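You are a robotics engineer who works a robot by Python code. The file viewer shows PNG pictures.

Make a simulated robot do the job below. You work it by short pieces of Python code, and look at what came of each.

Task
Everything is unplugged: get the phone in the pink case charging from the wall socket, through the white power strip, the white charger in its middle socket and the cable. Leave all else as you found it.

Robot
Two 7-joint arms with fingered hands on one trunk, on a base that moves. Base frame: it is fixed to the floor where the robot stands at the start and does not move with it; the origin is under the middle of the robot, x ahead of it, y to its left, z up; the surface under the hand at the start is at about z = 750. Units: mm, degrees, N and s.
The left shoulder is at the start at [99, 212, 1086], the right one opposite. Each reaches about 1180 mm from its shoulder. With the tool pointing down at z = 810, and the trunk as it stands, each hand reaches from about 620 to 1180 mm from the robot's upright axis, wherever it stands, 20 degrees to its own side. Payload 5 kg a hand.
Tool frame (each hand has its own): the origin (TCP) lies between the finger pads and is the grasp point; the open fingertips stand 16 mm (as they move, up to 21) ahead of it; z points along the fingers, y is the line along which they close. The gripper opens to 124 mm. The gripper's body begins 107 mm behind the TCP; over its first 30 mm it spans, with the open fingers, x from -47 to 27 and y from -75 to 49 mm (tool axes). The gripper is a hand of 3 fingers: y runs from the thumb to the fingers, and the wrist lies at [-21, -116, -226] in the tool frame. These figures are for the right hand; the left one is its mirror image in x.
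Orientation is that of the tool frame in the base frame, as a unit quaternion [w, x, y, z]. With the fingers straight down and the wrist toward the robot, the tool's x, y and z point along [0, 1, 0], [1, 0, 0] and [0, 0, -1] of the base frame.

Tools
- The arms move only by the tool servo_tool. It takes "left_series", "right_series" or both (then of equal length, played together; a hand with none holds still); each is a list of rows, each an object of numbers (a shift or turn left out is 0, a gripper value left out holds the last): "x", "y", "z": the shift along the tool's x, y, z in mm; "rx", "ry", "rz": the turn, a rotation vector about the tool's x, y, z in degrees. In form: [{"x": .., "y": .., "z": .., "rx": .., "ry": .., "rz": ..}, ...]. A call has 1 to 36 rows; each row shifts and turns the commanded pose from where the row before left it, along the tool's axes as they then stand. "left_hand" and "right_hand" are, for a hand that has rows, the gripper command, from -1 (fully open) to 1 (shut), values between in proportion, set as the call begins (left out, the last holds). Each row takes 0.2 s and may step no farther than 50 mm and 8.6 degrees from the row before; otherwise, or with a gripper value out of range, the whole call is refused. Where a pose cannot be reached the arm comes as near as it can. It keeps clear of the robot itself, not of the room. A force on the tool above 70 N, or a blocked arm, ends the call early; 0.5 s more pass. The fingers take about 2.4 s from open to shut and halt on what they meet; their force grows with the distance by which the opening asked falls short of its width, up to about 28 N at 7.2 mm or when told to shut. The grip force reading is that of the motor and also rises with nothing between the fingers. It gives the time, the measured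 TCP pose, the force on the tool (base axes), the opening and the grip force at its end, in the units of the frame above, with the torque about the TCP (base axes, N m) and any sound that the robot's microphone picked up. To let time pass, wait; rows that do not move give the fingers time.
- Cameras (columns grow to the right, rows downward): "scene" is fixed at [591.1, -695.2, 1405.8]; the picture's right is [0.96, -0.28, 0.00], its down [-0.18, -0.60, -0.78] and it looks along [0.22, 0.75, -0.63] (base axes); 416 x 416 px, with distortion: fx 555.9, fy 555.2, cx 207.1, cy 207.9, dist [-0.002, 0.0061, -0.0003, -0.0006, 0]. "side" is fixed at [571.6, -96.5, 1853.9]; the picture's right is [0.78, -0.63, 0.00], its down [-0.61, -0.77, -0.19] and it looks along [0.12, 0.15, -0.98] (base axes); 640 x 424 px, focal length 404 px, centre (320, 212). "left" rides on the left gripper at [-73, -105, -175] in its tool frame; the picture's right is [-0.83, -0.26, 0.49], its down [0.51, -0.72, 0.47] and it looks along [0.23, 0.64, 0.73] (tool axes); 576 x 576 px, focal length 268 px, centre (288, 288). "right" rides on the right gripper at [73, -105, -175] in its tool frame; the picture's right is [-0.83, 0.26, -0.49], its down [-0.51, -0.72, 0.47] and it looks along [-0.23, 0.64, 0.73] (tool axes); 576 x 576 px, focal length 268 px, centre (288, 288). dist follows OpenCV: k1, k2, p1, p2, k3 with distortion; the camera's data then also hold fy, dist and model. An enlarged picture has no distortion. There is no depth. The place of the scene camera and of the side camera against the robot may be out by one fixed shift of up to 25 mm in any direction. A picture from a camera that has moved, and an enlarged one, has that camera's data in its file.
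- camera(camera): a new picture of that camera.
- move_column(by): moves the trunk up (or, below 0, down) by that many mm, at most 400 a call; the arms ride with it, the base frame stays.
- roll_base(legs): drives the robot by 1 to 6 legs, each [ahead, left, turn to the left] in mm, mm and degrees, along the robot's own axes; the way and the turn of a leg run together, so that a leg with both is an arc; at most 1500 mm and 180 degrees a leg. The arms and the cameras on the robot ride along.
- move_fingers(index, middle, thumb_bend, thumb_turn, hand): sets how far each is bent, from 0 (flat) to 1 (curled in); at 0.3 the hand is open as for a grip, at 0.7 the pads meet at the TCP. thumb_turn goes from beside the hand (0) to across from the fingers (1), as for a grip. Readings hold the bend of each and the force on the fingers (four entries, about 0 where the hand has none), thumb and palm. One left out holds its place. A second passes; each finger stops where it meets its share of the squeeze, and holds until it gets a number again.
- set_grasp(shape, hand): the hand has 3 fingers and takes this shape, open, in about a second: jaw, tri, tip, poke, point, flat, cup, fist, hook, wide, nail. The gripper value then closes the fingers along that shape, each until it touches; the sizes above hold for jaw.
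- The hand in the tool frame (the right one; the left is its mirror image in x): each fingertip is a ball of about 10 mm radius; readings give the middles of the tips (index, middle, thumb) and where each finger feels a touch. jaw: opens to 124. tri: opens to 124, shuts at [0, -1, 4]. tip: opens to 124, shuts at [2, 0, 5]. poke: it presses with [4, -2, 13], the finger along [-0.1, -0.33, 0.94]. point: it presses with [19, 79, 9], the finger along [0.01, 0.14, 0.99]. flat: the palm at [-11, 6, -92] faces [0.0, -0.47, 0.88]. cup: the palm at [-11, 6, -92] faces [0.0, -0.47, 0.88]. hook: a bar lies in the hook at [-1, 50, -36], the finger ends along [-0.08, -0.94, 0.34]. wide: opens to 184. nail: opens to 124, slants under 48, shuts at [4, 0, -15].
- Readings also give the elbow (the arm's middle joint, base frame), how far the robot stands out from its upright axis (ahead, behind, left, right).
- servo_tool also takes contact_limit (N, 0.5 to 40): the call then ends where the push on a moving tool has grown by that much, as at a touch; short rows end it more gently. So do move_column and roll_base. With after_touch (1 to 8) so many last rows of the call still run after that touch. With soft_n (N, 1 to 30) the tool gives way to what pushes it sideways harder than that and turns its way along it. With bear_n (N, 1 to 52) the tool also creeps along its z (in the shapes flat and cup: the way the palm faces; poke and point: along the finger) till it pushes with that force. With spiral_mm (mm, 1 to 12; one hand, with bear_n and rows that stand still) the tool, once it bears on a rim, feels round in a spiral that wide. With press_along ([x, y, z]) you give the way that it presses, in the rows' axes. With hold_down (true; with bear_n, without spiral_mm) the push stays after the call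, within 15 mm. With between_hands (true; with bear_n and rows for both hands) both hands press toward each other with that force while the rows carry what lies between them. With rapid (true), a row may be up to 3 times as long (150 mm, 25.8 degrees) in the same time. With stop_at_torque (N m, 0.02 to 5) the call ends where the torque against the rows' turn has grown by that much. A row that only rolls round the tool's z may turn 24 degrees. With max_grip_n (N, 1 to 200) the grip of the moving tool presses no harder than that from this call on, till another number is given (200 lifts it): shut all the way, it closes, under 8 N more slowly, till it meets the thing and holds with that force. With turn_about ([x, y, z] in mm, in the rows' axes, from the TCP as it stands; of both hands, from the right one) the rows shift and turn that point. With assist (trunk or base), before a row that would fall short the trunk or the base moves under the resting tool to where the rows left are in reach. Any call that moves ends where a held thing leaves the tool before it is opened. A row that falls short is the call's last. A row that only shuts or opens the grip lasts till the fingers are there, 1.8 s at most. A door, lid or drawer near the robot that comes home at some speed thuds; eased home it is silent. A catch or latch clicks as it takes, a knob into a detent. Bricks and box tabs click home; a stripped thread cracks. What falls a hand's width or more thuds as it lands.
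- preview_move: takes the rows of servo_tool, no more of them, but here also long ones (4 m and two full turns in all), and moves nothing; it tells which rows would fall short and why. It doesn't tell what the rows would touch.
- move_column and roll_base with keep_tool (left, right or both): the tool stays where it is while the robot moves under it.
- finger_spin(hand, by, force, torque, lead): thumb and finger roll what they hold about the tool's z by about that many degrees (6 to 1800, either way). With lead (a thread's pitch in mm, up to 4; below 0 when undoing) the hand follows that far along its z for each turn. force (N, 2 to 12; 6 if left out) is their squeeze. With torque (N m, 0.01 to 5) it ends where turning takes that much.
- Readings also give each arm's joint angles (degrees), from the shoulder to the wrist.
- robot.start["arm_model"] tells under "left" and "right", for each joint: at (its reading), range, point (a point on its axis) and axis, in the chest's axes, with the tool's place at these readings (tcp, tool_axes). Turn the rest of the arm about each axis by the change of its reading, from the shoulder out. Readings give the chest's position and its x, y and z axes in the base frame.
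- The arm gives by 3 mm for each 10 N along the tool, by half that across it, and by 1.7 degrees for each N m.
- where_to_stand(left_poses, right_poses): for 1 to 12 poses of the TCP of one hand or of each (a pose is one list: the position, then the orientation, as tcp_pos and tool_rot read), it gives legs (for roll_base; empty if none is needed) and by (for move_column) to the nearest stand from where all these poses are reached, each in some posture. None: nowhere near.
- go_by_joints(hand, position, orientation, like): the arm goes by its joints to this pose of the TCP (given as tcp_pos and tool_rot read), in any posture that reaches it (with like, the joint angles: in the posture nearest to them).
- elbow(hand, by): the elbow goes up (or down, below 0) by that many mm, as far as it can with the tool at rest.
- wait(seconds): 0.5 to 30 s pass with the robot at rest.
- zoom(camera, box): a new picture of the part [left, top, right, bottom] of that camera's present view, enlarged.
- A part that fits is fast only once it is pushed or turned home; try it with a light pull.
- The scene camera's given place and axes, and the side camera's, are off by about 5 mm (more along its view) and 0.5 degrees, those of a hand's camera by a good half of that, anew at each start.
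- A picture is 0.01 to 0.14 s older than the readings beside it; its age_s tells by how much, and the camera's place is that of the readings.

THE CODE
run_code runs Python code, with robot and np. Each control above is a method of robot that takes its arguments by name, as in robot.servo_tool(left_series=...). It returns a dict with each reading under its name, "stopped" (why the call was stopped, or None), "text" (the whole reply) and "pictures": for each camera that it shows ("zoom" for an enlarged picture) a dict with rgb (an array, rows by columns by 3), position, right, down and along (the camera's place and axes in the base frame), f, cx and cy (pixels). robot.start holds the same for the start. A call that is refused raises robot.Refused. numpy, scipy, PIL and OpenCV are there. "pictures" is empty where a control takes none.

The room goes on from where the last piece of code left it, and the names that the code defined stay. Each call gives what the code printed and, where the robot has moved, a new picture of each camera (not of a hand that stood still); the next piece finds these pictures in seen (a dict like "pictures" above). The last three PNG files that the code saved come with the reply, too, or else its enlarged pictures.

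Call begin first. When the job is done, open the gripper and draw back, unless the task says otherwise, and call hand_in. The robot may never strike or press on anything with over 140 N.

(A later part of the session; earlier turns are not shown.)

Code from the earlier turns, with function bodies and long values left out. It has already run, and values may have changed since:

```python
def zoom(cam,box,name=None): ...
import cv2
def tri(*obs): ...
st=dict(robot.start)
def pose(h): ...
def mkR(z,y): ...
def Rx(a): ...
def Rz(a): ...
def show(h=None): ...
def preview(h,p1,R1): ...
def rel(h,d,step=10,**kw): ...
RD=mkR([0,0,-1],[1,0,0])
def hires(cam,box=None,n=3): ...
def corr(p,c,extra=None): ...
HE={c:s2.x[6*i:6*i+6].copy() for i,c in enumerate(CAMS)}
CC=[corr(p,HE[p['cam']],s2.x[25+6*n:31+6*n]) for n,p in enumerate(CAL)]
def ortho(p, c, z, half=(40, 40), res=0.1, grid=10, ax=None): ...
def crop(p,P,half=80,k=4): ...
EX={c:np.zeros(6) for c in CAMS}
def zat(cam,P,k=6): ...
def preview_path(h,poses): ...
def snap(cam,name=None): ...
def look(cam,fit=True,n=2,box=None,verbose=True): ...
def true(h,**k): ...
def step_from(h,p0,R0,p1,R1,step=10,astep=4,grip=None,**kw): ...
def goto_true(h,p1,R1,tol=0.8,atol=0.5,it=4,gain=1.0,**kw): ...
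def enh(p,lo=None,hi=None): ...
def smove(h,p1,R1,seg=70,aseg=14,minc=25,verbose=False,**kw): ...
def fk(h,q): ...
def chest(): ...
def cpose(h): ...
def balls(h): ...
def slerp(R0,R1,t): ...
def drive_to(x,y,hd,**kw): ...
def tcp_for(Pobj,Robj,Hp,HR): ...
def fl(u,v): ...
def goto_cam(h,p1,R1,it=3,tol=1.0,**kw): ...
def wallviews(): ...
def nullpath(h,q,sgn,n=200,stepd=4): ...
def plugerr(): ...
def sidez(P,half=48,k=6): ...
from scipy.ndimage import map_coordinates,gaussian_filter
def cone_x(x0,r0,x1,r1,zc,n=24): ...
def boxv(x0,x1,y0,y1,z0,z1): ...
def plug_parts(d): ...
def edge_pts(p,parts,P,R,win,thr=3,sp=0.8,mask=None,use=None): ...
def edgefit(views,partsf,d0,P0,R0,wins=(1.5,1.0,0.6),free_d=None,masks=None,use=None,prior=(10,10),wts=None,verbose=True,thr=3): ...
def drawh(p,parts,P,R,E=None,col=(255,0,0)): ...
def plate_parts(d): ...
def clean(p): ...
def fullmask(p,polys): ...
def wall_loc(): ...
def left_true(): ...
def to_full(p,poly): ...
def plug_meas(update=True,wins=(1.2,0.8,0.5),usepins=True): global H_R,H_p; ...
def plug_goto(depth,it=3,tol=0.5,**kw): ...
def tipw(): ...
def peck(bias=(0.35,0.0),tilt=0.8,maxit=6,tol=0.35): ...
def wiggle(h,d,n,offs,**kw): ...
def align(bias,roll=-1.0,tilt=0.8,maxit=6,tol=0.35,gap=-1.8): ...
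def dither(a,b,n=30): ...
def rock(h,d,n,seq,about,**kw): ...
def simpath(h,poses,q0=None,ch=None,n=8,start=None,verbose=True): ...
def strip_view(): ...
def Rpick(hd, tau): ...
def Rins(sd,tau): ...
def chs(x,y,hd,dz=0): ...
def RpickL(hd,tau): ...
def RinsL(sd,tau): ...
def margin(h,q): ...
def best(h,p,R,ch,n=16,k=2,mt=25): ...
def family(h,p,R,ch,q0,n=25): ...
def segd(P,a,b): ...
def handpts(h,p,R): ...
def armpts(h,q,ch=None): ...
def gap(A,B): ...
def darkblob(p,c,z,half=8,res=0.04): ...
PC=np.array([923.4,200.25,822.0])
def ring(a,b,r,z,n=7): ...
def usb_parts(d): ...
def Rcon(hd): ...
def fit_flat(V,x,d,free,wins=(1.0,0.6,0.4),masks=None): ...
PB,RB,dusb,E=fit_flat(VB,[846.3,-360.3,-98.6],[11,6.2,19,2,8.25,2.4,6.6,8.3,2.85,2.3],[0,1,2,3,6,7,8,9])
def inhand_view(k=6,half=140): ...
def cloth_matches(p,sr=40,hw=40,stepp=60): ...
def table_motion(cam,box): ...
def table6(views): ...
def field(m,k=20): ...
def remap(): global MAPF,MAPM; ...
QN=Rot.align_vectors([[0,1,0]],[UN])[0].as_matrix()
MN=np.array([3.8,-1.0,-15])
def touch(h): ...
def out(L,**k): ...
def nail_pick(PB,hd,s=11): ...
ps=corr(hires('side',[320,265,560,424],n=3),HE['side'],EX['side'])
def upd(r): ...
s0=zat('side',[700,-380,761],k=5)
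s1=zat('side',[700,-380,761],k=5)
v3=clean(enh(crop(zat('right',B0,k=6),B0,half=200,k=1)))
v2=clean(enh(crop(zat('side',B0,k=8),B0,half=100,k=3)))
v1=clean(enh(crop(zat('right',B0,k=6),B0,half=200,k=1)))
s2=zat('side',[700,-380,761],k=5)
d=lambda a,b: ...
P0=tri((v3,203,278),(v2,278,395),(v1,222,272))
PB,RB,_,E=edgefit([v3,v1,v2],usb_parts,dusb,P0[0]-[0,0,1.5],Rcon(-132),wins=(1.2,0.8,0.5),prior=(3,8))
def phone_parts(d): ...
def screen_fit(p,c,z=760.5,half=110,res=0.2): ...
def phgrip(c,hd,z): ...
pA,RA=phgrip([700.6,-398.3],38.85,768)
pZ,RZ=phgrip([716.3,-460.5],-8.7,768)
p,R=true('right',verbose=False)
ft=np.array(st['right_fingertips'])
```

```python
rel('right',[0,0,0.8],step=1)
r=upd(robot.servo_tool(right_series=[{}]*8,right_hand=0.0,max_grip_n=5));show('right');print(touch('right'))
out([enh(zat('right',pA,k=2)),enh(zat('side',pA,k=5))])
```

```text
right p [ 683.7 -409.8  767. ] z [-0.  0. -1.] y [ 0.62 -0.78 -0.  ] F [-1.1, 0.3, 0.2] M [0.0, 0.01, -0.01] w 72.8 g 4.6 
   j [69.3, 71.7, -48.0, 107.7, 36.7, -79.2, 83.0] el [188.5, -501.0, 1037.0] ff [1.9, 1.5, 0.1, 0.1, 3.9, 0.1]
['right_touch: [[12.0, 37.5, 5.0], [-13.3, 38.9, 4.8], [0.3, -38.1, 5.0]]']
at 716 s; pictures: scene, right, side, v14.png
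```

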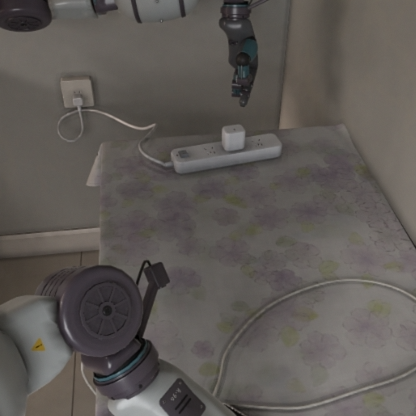

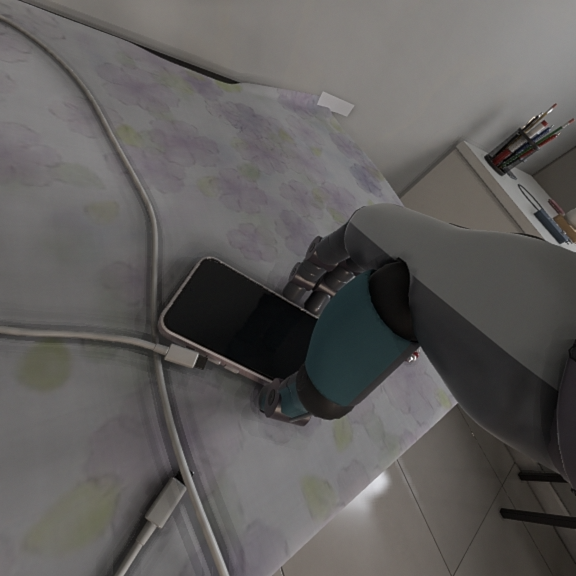

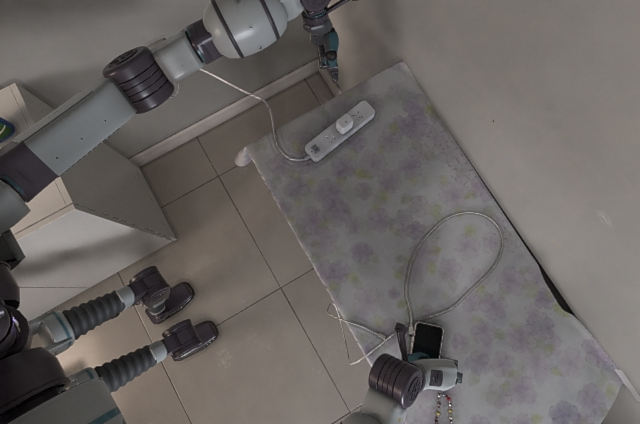

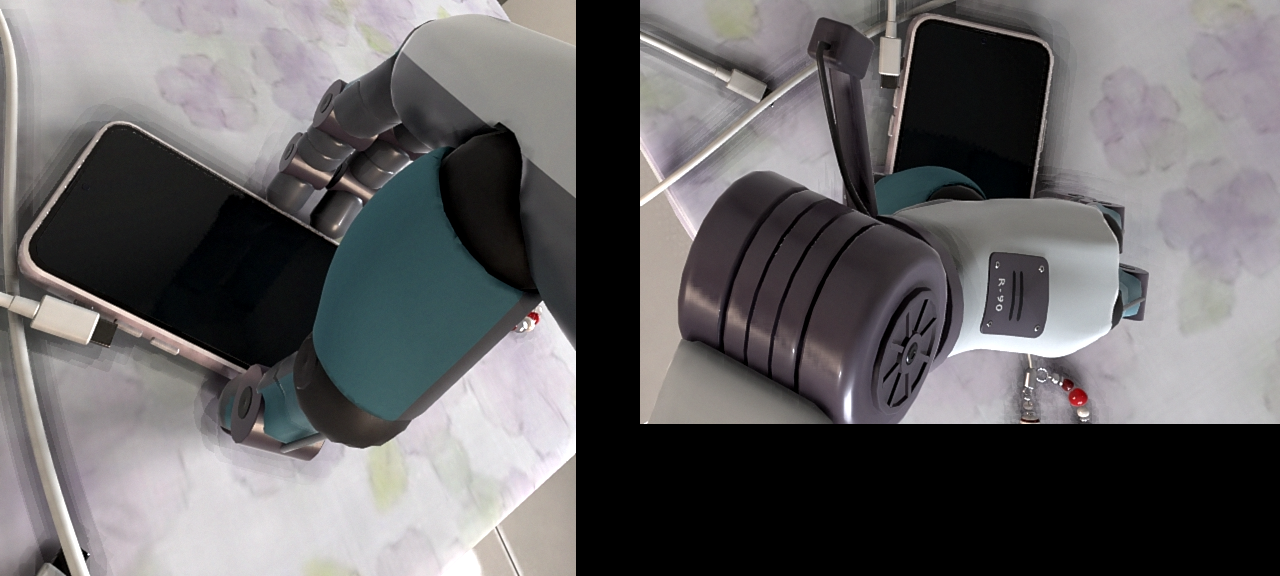

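```python
p,R=pose('right');dz=p[2]-768
pm,Rm=phgrip([707,-414],28,768)
off=p-pA
ok=smove('right',pm+off,Rm,step=4,astep=2,verbose=True)
ok=ok and smove('right',pZ+off,RZ,step=4,astep=2,verbose=True);show('right');print(touch('right'))
out([enh(zat('right',pZ,k=2)),enh(zat('side',pZ,k=4))])
```

```text
[ 687.9 -423.7  767.5] [202.4, -491.0, 1023.6] {'cab': 592, 'items': 508, 'table': 167, 'wallL': 887} [-0.6, -0.2, -0.3]
   [ 691.3 -432.6  766.9] [223.8, -482.7, 1004.3] {'cab': 592, 'items': 508, 'table': 166, 'wallL': 886} [-0.8, 0.1, 0.5]
   [ 692.  -445.5  767.3] [243.6, -472.0, 994.1] {'cab': 593, 'items': 509, 'table': 167, 'wallL': 887} [-0.6, 0.4, 0.2]
   [ 695.  -455.5  766.7] [265.5, -458.1, 979.4] {'cab': 593, 'items': 509, 'table': 162, 'wallL': 888} [-0.2, -0.7, -0.3]
right p [ 695.  -455.5  766.7] z [ 0.  0. -1.] y [-0.15 -0.99 -0.  ] F [-0.2, -0.7, -0.3] M [-0.02, 0.01, 0.03] w 72.1 g 5.1 
   j [74.6, 59.0, -44.5, 93.1, 33.7, -109.5, 111.6] el [265.5, -458.1, 979.4] ff [2.3, 1.6, 0.1, 0.0, 4.1, 0.0]
['right_touch: [[11.6, 36.8, 5.0], [-12.0, 38.5, 5.3], [0.8, -37.8, 5.9]]']
at 722 s; pictures: scene, right, side, v15.png
```

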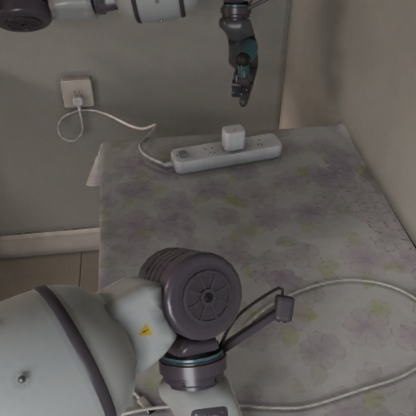

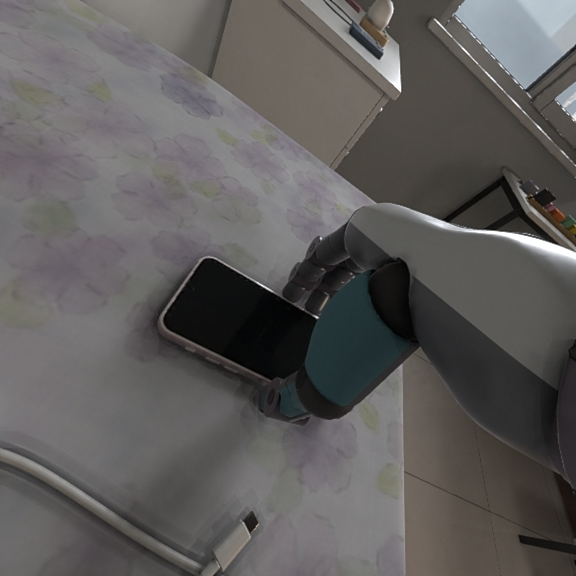

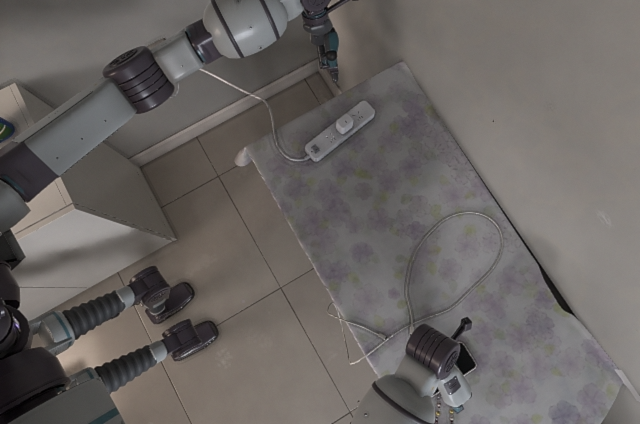

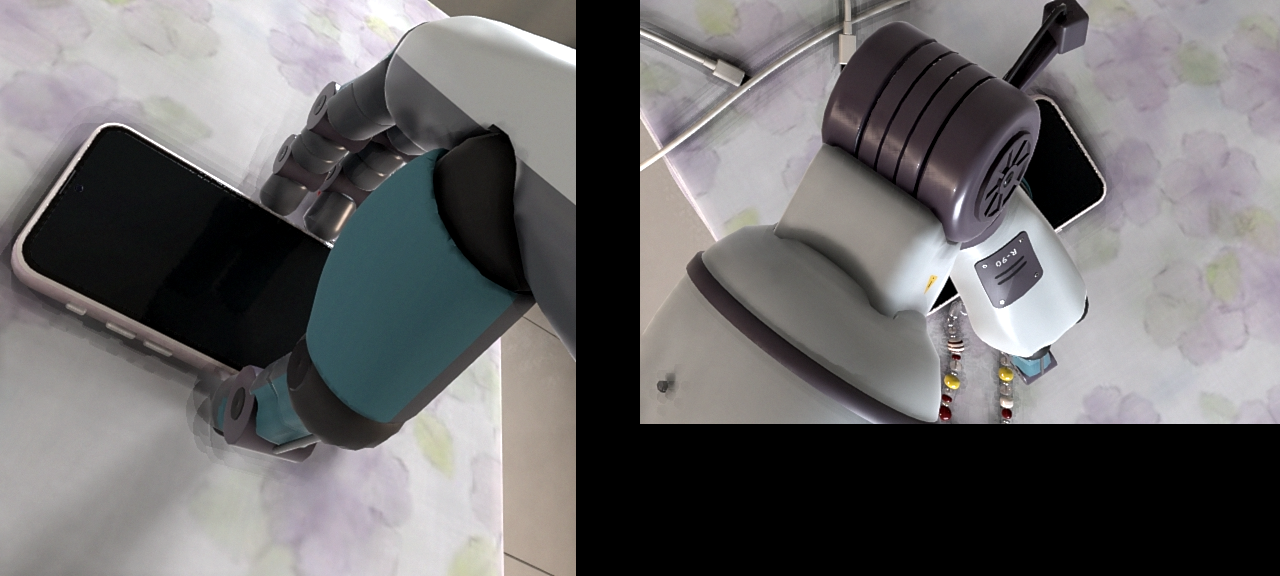

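```python
upd(robot.servo_tool(right_series=[{}]*4,right_hand=-0.42,max_grip_n=200));print(st['right_width'])
rel('right',[0,0,45],step=6)
smove('right',[790,-430,830],Rz(-20)@RD)
upd(robot.set_grasp(shape='nail',hand='right'));upd(robot.servo_tool(right_series=[{}]*2,right_hand=0.76))
look('right')
B0=np.array([712,-333,758.])
v3=clean(enh(crop(zat('right',B0,k=6),B0,half=150,k=2)));v2=clean(enh(crop(zat('side',B0,k=8),B0,half=100,k=3)))
PB,RB,_,E=edgefit([v3,v2],usb_parts,dusb,PB,RB,wins=(1.5,0.8,0.5),prior=(3,8));print(PB,RB)
out([drawh(v,usb_parts(dusb),PB,RB,e) for v,e in zip([v3,v2],E)])
```

```text
89.2
locate right 43 med 0.03 corr [ 0.6   0.26  0.41  0.06  0.01 -0.06]
edgefit n [87, 61] med 0.125 dP [ 0.6  -0.99 -2.99] dR [-0.14 -2.04  1.33]
[ 704.49 -339.49  754.59] [[ 0.72 -0.08 -0.68]
 [-0.68  0.08 -0.73]
 [ 0.11  0.99 -0.  ]]
at 737 s; pictures: scene, right, side, v16.png
```

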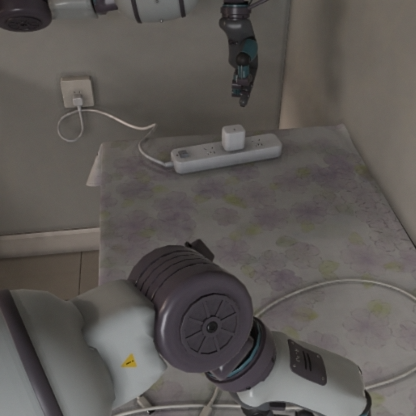

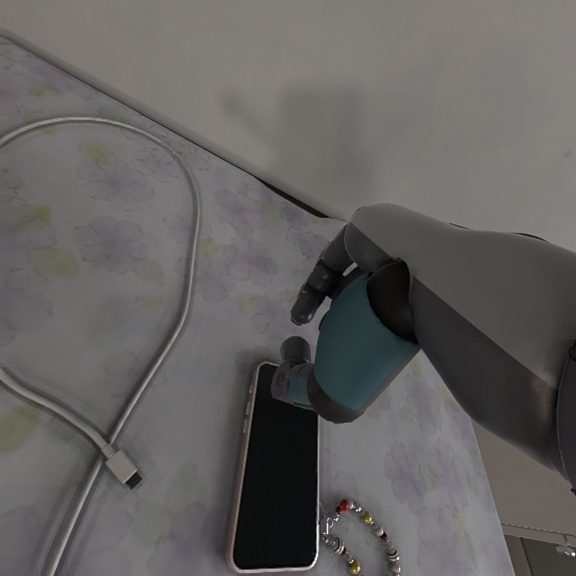

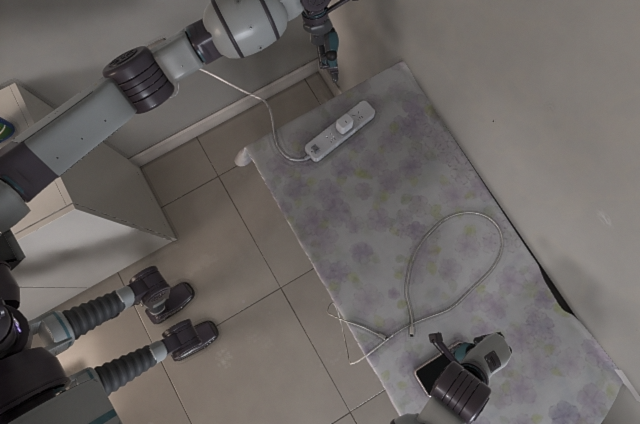

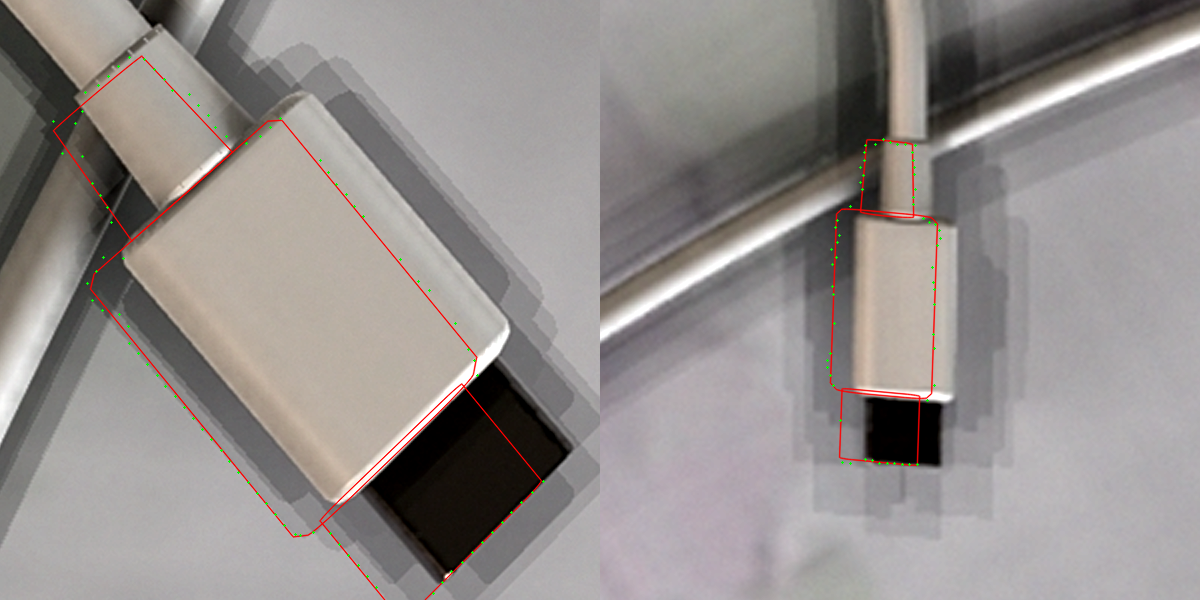

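```python
Pf=tri((v3,425,422),(v2,303,398));Pr=tri((v3,118,62),(v2,309,140));print(Pf,Pr)
a_=Pf[0]-Pr[0];a_[2]=0
PB,RB,_,E=edgefit([v3,v2],usb_parts,dusb,[Pf[0][0],Pf[0][1],757.5],Rcon(np.degrees(np.arctan2(a_[1],a_[0]))),wins=(0.8,0.5,0.4),prior=(2,4));print(PB,RB)
out([drawh(v,usb_parts(dusb),PB,RB,e) for v,e in zip([v3,v2],E)])
hdB=np.degrees(np.arctan2(RB[1,2],RB[0,2]));Rp=Rpick(hdB,0)@QN;G=PB-10*RB[:,2]+[0,0,6.0];pg=G-Rp@MN
smove('right',pg+[0,0,30],Rp)
p,R=goto_true('right',pg+[0,0,10],Rp,tol=0.7,it=3,step=10)
step_from('right',p,R,pg,Rp,step=1,contact_limit=1.5)
p,R=true('right',verbose=False);ft=np.array(st['right_fingertips']);print(p-pg,p+ft@R.T,touch('right'))
out([enh(zat('right',G,k=5)),enh(zat('scene',G,k=6))])
```

```text
(array([ 705.81, -340.73,  757.29]), array([0.12, 0.12])) (array([ 723.93, -320.88,  757.46]), array([0.03, 0.03]))
edgefit n [112, 106] med 0.042 dP [ 0.26  0.04 -0.53] dR [0.11 1.25 0.21]
[ 706.07 -340.7   756.97] [[ 0.74  0.02 -0.67]
 [-0.67 -0.   -0.74]
 [-0.02  1.    0.01]]
  right err [ -1.51  -2.52 -21.38] 0.35
  right err [ 0.22  0.79 -0.48] 0.39
  right err [ 0.97 -0.72  0.58] 0.4
  right err [-0.09  0.17  0.3 ] 0.3
[-0.1  -1.2  -0.19] [[ 726.33 -347.71  763.08]
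 [ 697.54 -341.5   804.68]
 [ 700.36 -322.78  762.93]] []
at 744 s; pictures: scene, right, side, v17.png, v18.png
```

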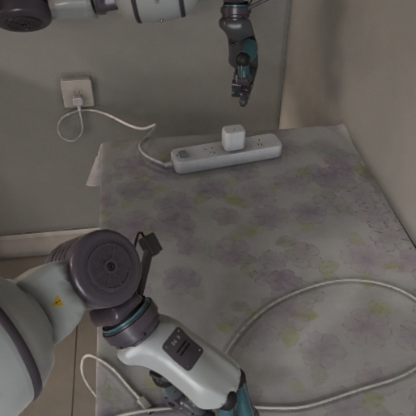

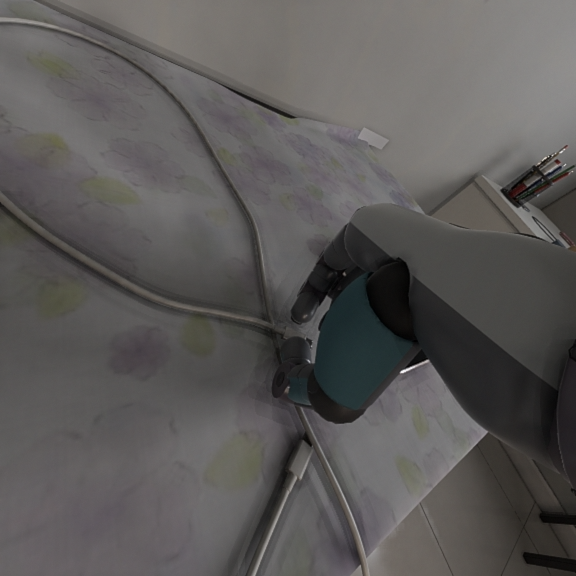

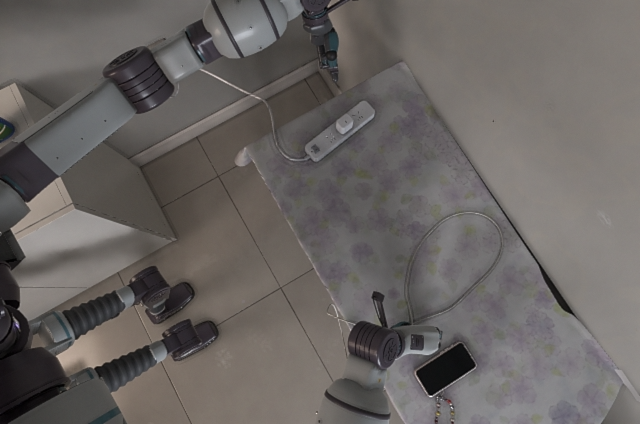

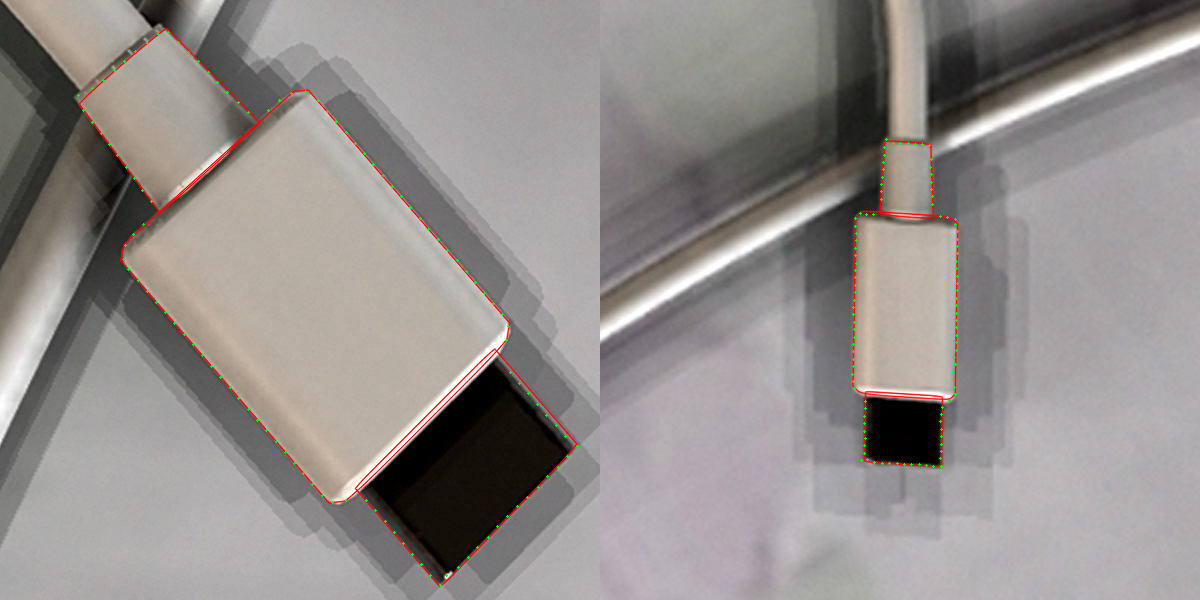

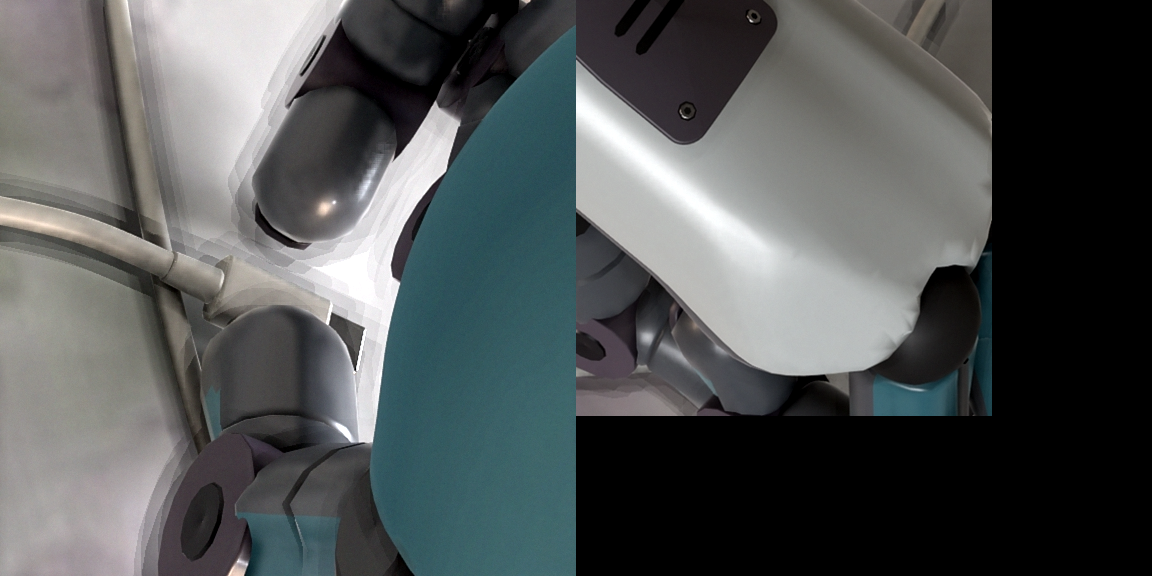

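```python
r=step_from('right',p,R,pg+[0,0,-4],Rp,step=0.7,contact_limit=1.5)
p,R=true('right',verbose=False);ft=np.array(st['right_fingertips']);print(p-pg,p+ft@R.T,touch('right'))
a0=zat('right',G,k=6)
r=upd(robot.servo_tool(right_series=[{}]*10,right_hand=1,max_grip_n=6));show('right');print(touch('right'),st['right_fingertips'])
p,R=true('right',verbose=False);Hp=R.T@(PB-p);HR=R.T@RB;print(Hp)
a1=zat('right',G,k=6)
rel('right',[0,0,12],step=3);show('right');print(touch('right'))
out([enh(a0),enh(a1),enh(zat('right',G+[0,0,12],k=6))])
```

```text
STOPPED stopped in row 3 (right hand): the force on the tool changed by as much as was asked; the commanded pose now lies on the row's line, as far along as the tool got
[-0.12 -0.22  0.07] [[ 726.26 -346.85  763.33]
 [ 697.52 -340.53  804.95]
 [ 700.32 -321.5   762.8 ]] []
right p [ 711.2 -338.   747.9] z [ 0.04 -0.04 -1.  ] y [ 0.68 -0.73  0.06] F [0.4, -0.7, 1.0] M [-0.01, 0.0, 0.01] w 2.4 g 5.9 
   j [69.2, 64.4, -49.3, 110.1, 27.7, -83.0, 84.4] el [220.7, -477.7, 988.9] ff [6.9, 0.0, 0.0, 0.0, 6.0, 0.1]
['right_touch: [[3.1, 2.9, -8.3], -, [2.8, -5.3, -7.3]]'] [[6.3, 9.8, -13.7], [-11.7, -3.6, -71.3], [2.4, -12.9, -16.0]]
[-5.99 -0.34 -9.07]
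right p [ 709.1 -337.3  759.9] z [ 0.04 -0.04 -1.  ] y [ 0.68 -0.73  0.06] F [0.4, 0.4, 0.9] M [0.02, 0.0, -0.01] w 2.1 g 6.5 
   j [69.7, 64.7, -48.7, 110.8, 28.4, -83.9, 83.9] el [221.3, -477.3, 996.6] ff [6.7, 0.0, 0.1, 0.0, 6.4, 0.0]
['right_touch: [[3.0, 3.4, -8.7], -, [3.0, -5.9, -7.4]]']
at 750 s; pictures: scene, right, side, v19.png
```

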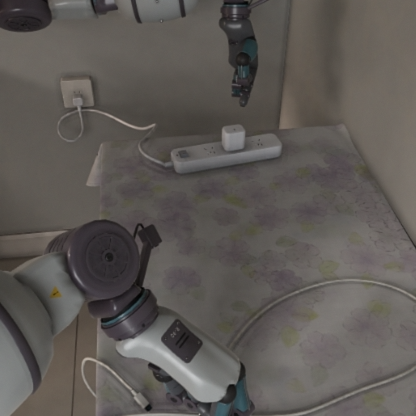

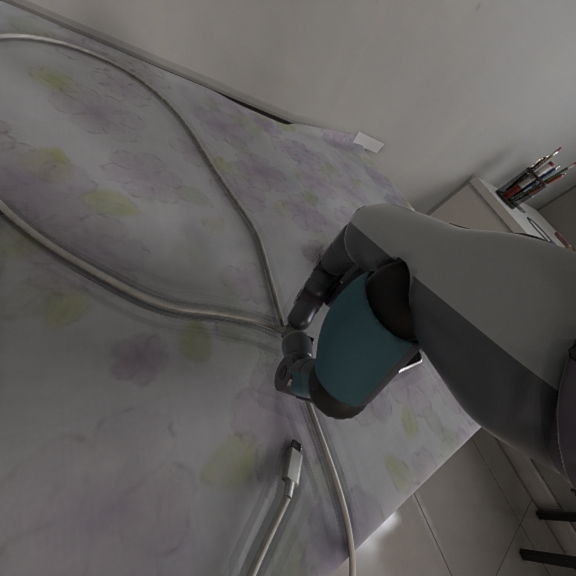

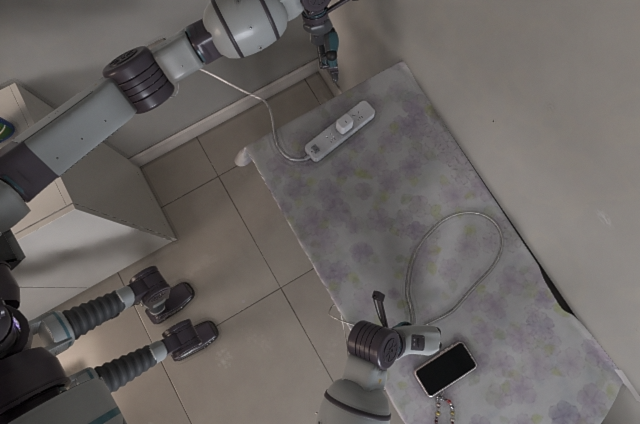

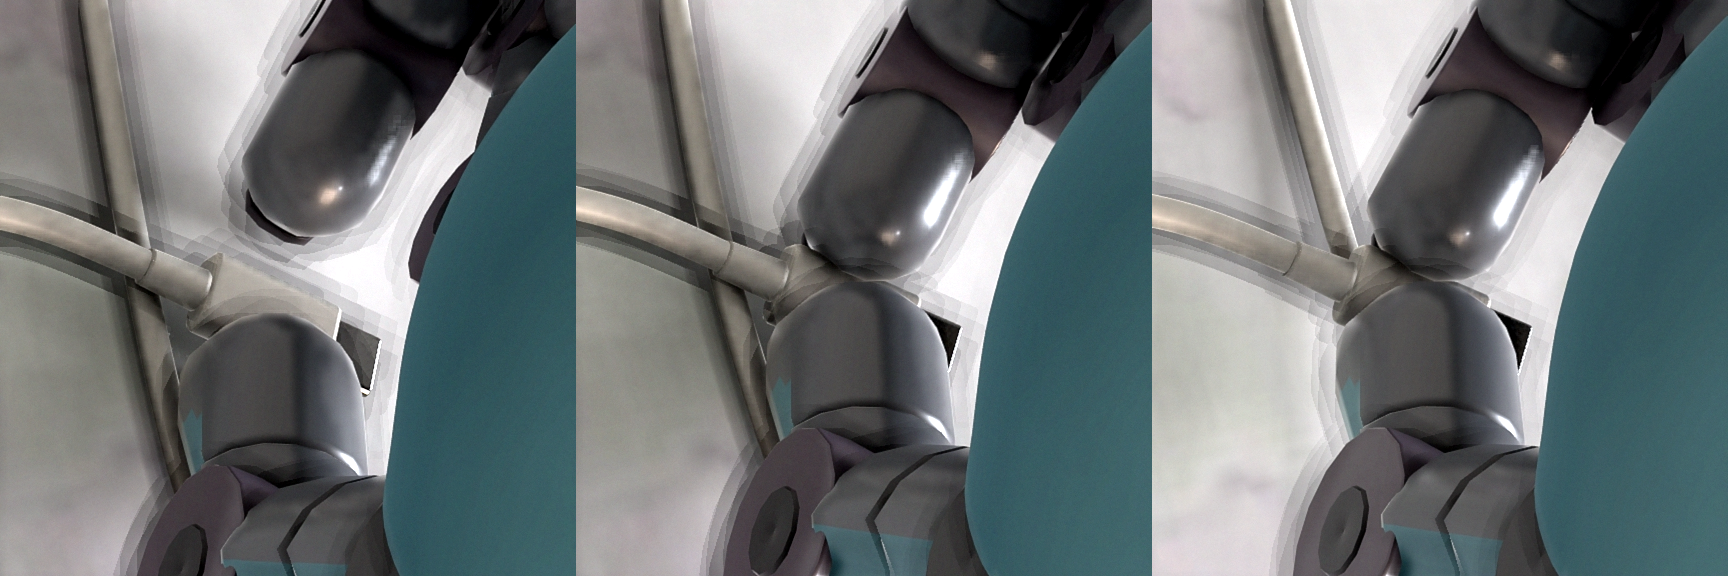

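```python
W1=tcp_for([665,-240,772],Rcon(-152),Hp,HR);W2=tcp_for([610,-130,770],Rcon(-175),Hp,HR);W3=tcp_for([568,-95,762],Rcon(-180),Hp,HR)
simpath('right',[W1,W2,W3]);print(preview_path('right',[W1,W2,W3]))
def RL(a,w,tau):  # left hand: tip on the camera side; a tip direction, w = tool y
    a=np.array(a,float);w=np.array(w,float);w=w-a*(w@a);w/=np.linalg.norm(w);t=np.radians(tau)
    n=np.cross(a,w)*-1
    for sgn in(1,-1):
        R=mkR(a*np.sin(t)+sgn*n*np.cos(t),w)
        if R[:,0]@a<0: return R
for t_ in (35,45):
    print(t_);R_=RL([-1,0,0],[0,-1,0],t_);print(R_[:,2]);best('left',np.array([582,-95,751])-R_@[0,0,4],R_,chest(),k=3)
    R_=RL([0,0,-1],[0,-1,0],t_);print(R_[:,2]);best('left',PC+[0,0,14]-R_@[0,0,4],R_,chest(),k=2)
```

```text
[ 671. -239.  763.] [  70.   54.  -50.  118.   22. -111.  104.] {'cab': 593, 'items': 508, 'table': 153, 'wallL': 887} [ 276. -430.  935.]
  fail at 0.125 toward [ 616.13 -131.02  761.08] [  70.45   53.51  -50.24  117.58   21.99 -111.26  104.23]
every row is in reach
right fingertips at the last pose, as now bent (base frame): [[581.0, -106.0, 767.0], [563.0, -88.0, 823.0], [580.0, -83.0, 768.0]]
35
[-0.57  0.   -0.82]
     m 38 [100.  15. -88.  83. 115. -60. -20.] 118 [569. 429. 986.]
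     m 36 [ 109.   14. -101.   82.  128.  -52.  -27.] 126 [ 590.  422. 1049.]
     m 33 [ 84.  10. -64.  82.  94. -77. -16.] 79 [512. 403. 878.]
[ 0.82  0.   -0.57]
     m 44 [ 84.  42. -59. 100.  48. -36. -50.] 65 [455. 647. 944.]
     m 44 [110.  46. -95. 100.  36. -22. -18.] 102 [ 497.  668. 1083.]
45
[-0.71  0.   -0.71]
     m 35 [ 98.  12. -86.  75. 122. -66. -23.] 95 [562. 412. 967.]
     m 35 [102.  13. -92.  75. 129. -62. -26.] 98 [574. 412. 995.]
     m 34 [ 91.  11. -76.  75. 113. -72. -19.] 81 [541. 406. 925.]
[ 0.71  0.   -0.71]
     m 48 [ 80.  35. -46.  96.  57. -51. -60.] 61 [459. 605. 905.]
     m 48 [ 78.  34. -43.  96.  56. -53. -61.] 59 [455. 597. 894.]
at 750 s; pictures: scene, side
```

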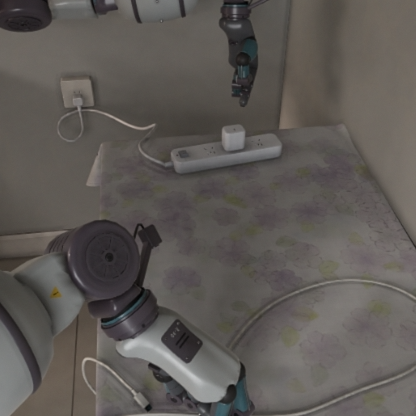

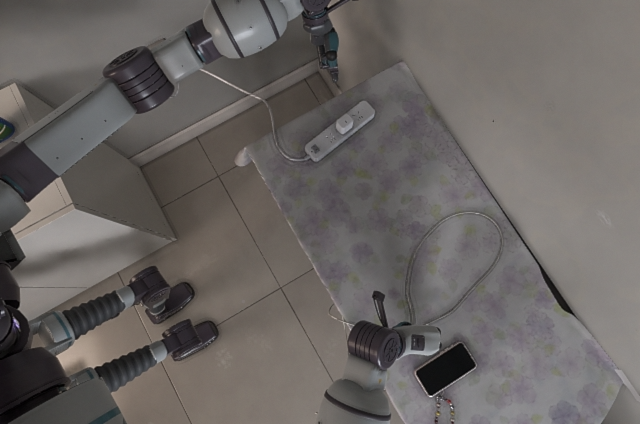

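```python
best('right',*W3,chest(),k=3)
W1=tcp_for([668,-240,770],Rcon(-150),Hp,HR);W2=tcp_for([612,-135,768],Rcon(-168),Hp,HR)
ok=smove('right',*W1,seg=45,step=7,astep=2,verbose=True);print(touch('right'),st['right_joint angles'])
ok=ok and smove('right',*W2,seg=45,step=7,astep=2,verbose=True);print(touch('right'),st['right_joint angles'])
EX['right']=np.zeros(6);out([enh(zat('right',[618,-133,768],k=4))])
```

```text
m 2 [  40.  -19.   -4.  122.  -69. -113.   59.] 145 [201. 103. 719.]
     m 2 [  40.  -19.   -4.  122.  -69. -113.   59.] 145 [201. 103. 719.]
     m 2 [  40.  -19.   -4.  122.  -69. -113.   59.] 145 [201. 103. 719.]
   [ 698.7 -307.   758.5] [237.6, -467.9, 974.8] {'cab': 593, 'items': 508, 'table': 151, 'wallL': 887} [0.8, 0.0, 0.7]
   [ 686.7 -271.5  760.9] [252.5, -450.5, 957.3] {'cab': 593, 'items': 508, 'table': 153, 'wallL': 887} [-0.2, -0.8, -0.7]
   [ 674.1 -239.   760.4] [274.5, -427.8, 932.5] {'cab': 593, 'items': 508, 'table': 152, 'wallL': 887} [0.3, -0.2, -0.3]
['right_touch: [[2.9, 3.2, -8.4], -, [4.1, -6.1, -7.2]]'] [70.2, 53.5, -50.0, 117.1, 21.5, -109.6, 102.1]
   [ 655.2 -204.1  762.1] [305.3, -427.0, 959.3] {'cab': 593, 'items': 508, 'table': 154, 'wallL': 872} [0.1, 0.0, 0.1]
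   [ 638.4 -170.3  760.2] [359.0, -426.3, 1030.2] {'cab': 593, 'items': 508, 'table': 153, 'wallL': 838} [-0.5, -0.2, -1.2]
   [ 618.8 -135.6  758.6] [405.0, -402.9, 1072.9] {'cab': 587, 'items': 508, 'table': 151, 'wallL': 799} [-0.1, 0.3, -0.9]
['right_touch: [[4.2, 3.5, -10.1], -, [4.3, -6.7, -7.1]]'] [107.9, 48.1, -98.6, 120.4, 52.1, -115.2, 152.0]
at 760 s; pictures: scene, right, side, v20.png
```

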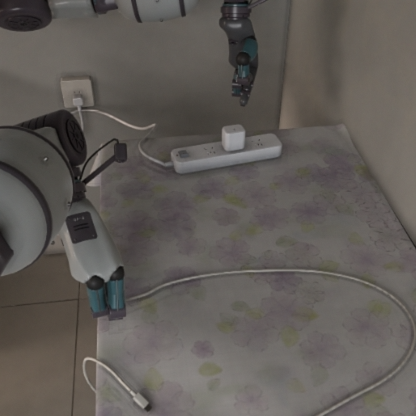

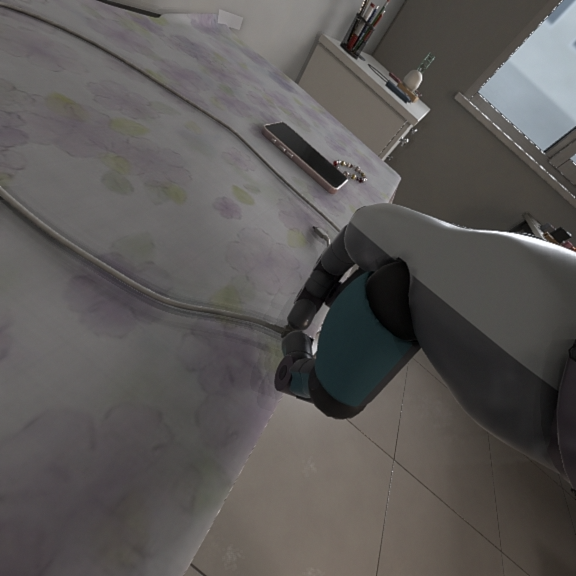

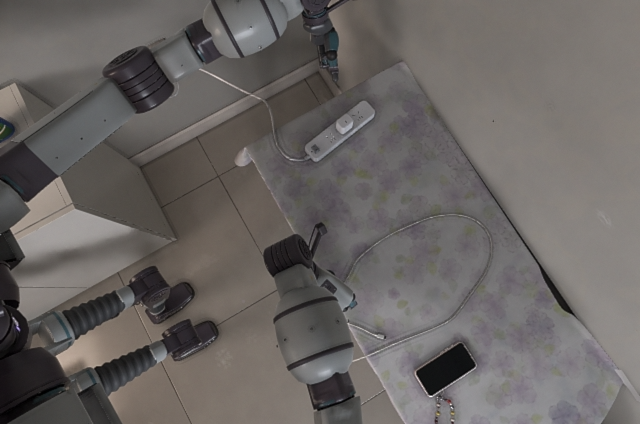

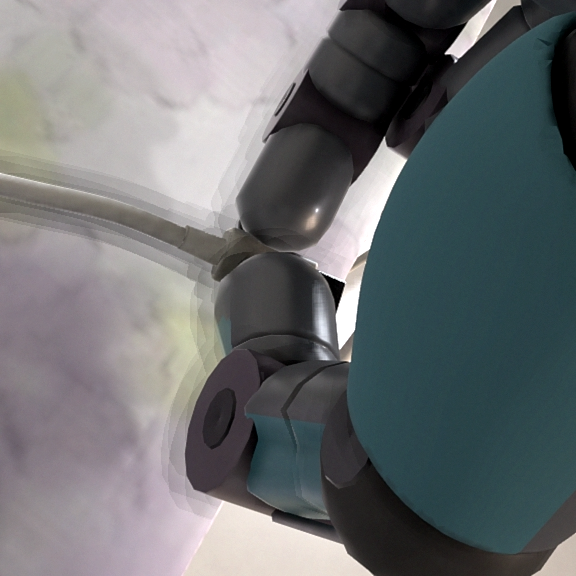

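```python
W3=tcp_for([566,-118,762],Rcon(-166),Hp,HR)
print(preview('right',*W3))
ok=smove('right',*W3,seg=30,step=5,astep=2,verbose=True);print(touch('right'),st['right_joint angles'])
ok=ok and smove('right',W3[0]+[0,0,-9],W3[1],step=2);show('right');print(touch('right'))
Pt=np.array([578,-115,753]);out([enh(zat('right',Pt,k=4)),enh(zat('scene',Pt,k=4))])
```

```text
every row is in reach
right fingertips at the last pose, as now bent (base frame): [[580.0, -126.0, 768.0], [559.0, -112.0, 824.0], [573.0, -103.0, 768.0]]
   [ 596.  -127.6  757.1] [402.9, -406.1, 1079.3] {'cab': 569, 'items': 507, 'table': 150, 'wallL': 795} [1.0, 0.3, -0.4]
   [ 572.  -118.5  753.6] [406.5, -403.1, 1080.6] {'cab': 547, 'items': 508, 'table': 146, 'wallL': 790} [0.6, 0.9, -0.4]
['right_touch: [[4.4, 3.1, -8.2], -, [3.6, -6.0, -6.9]]'] [109.7, 48.1, -103.3, 126.9, 53.5, -115.5, 157.7]
right p [ 573.1 -117.7  745. ] z [ 0.03 -0.07 -1.  ] y [ 0.16 -0.98  0.07] F [-0.2, -0.5, 0.1] M [0.01, -0.01, -0.01] w 1.9 g 6.1 
   j [110.2, 47.9, -104.7, 126.6, 53.0, -114.5, 157.8] el [407.8, -400.8, 1079.0] ff [7.4, 0.0, 0.0, 0.1, 6.8, 0.1]
['right_touch: [[3.5, 2.7, -10.1], -, [3.0, -6.0, -6.7]]']
at 765 s; pictures: scene, right, side, v21.png
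```

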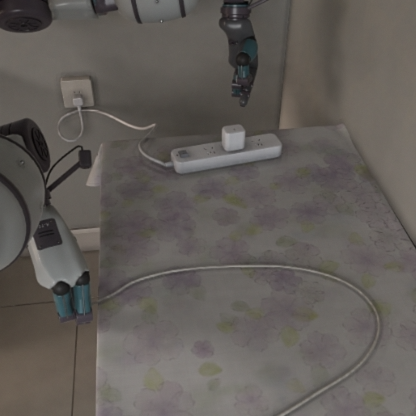

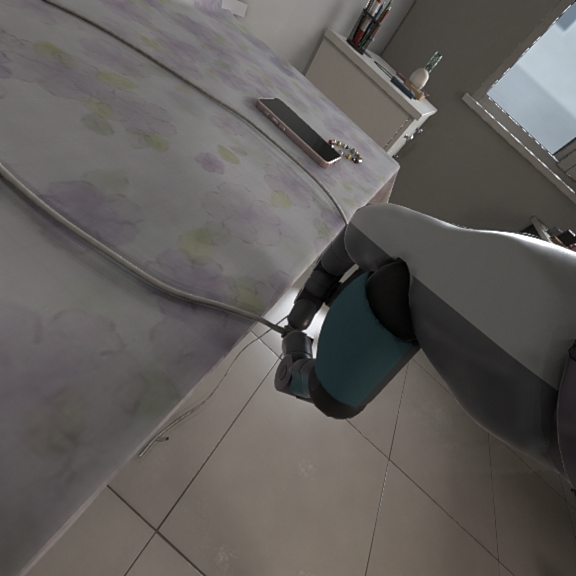

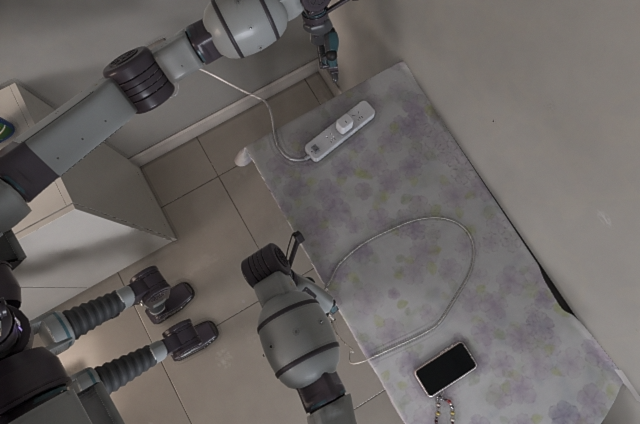

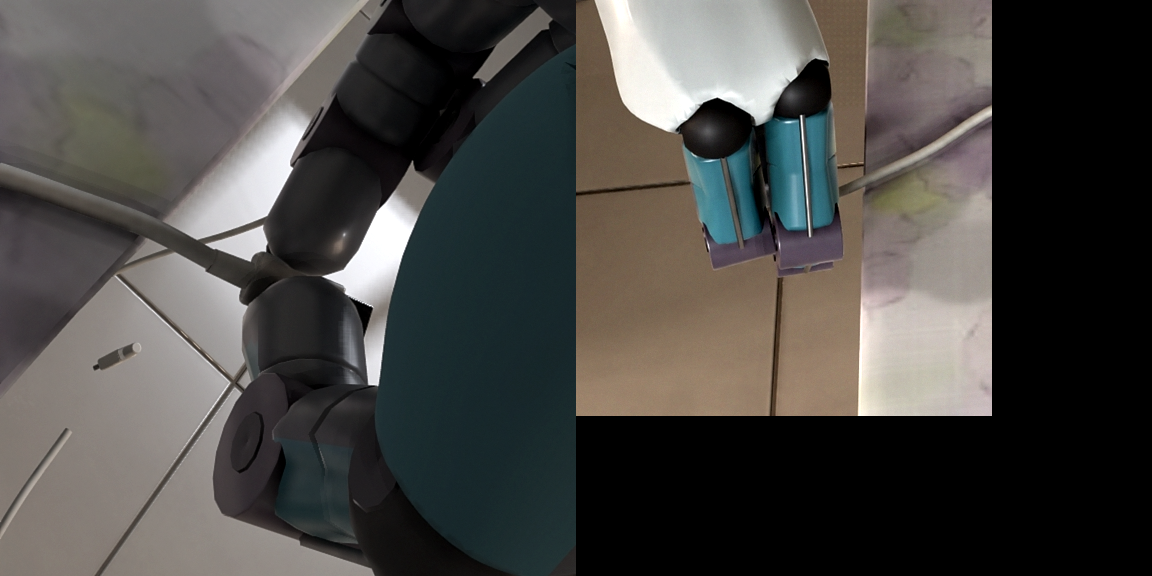

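```python
s0=snap('side');upd(robot.wait(seconds=2));s1=snap('side');print(touch('right'),st['right_finger forces'],st['right_ft_force'])
out([enh(corr(hires('right',n=2),HE['right']))])
out([enh(zoom('side',[240,200,560,412]))])
```

```text
['right_touch: [[4.8, 3.1, -9.4], -, [3.8, -5.9, -7.4]]'] [7.4, 0.0, 0.0, 0.0, 6.8, 0.0] [0.4, 0.0, -0.4]
at 769 s; pictures: scene, side, v22.png, v23.png
```

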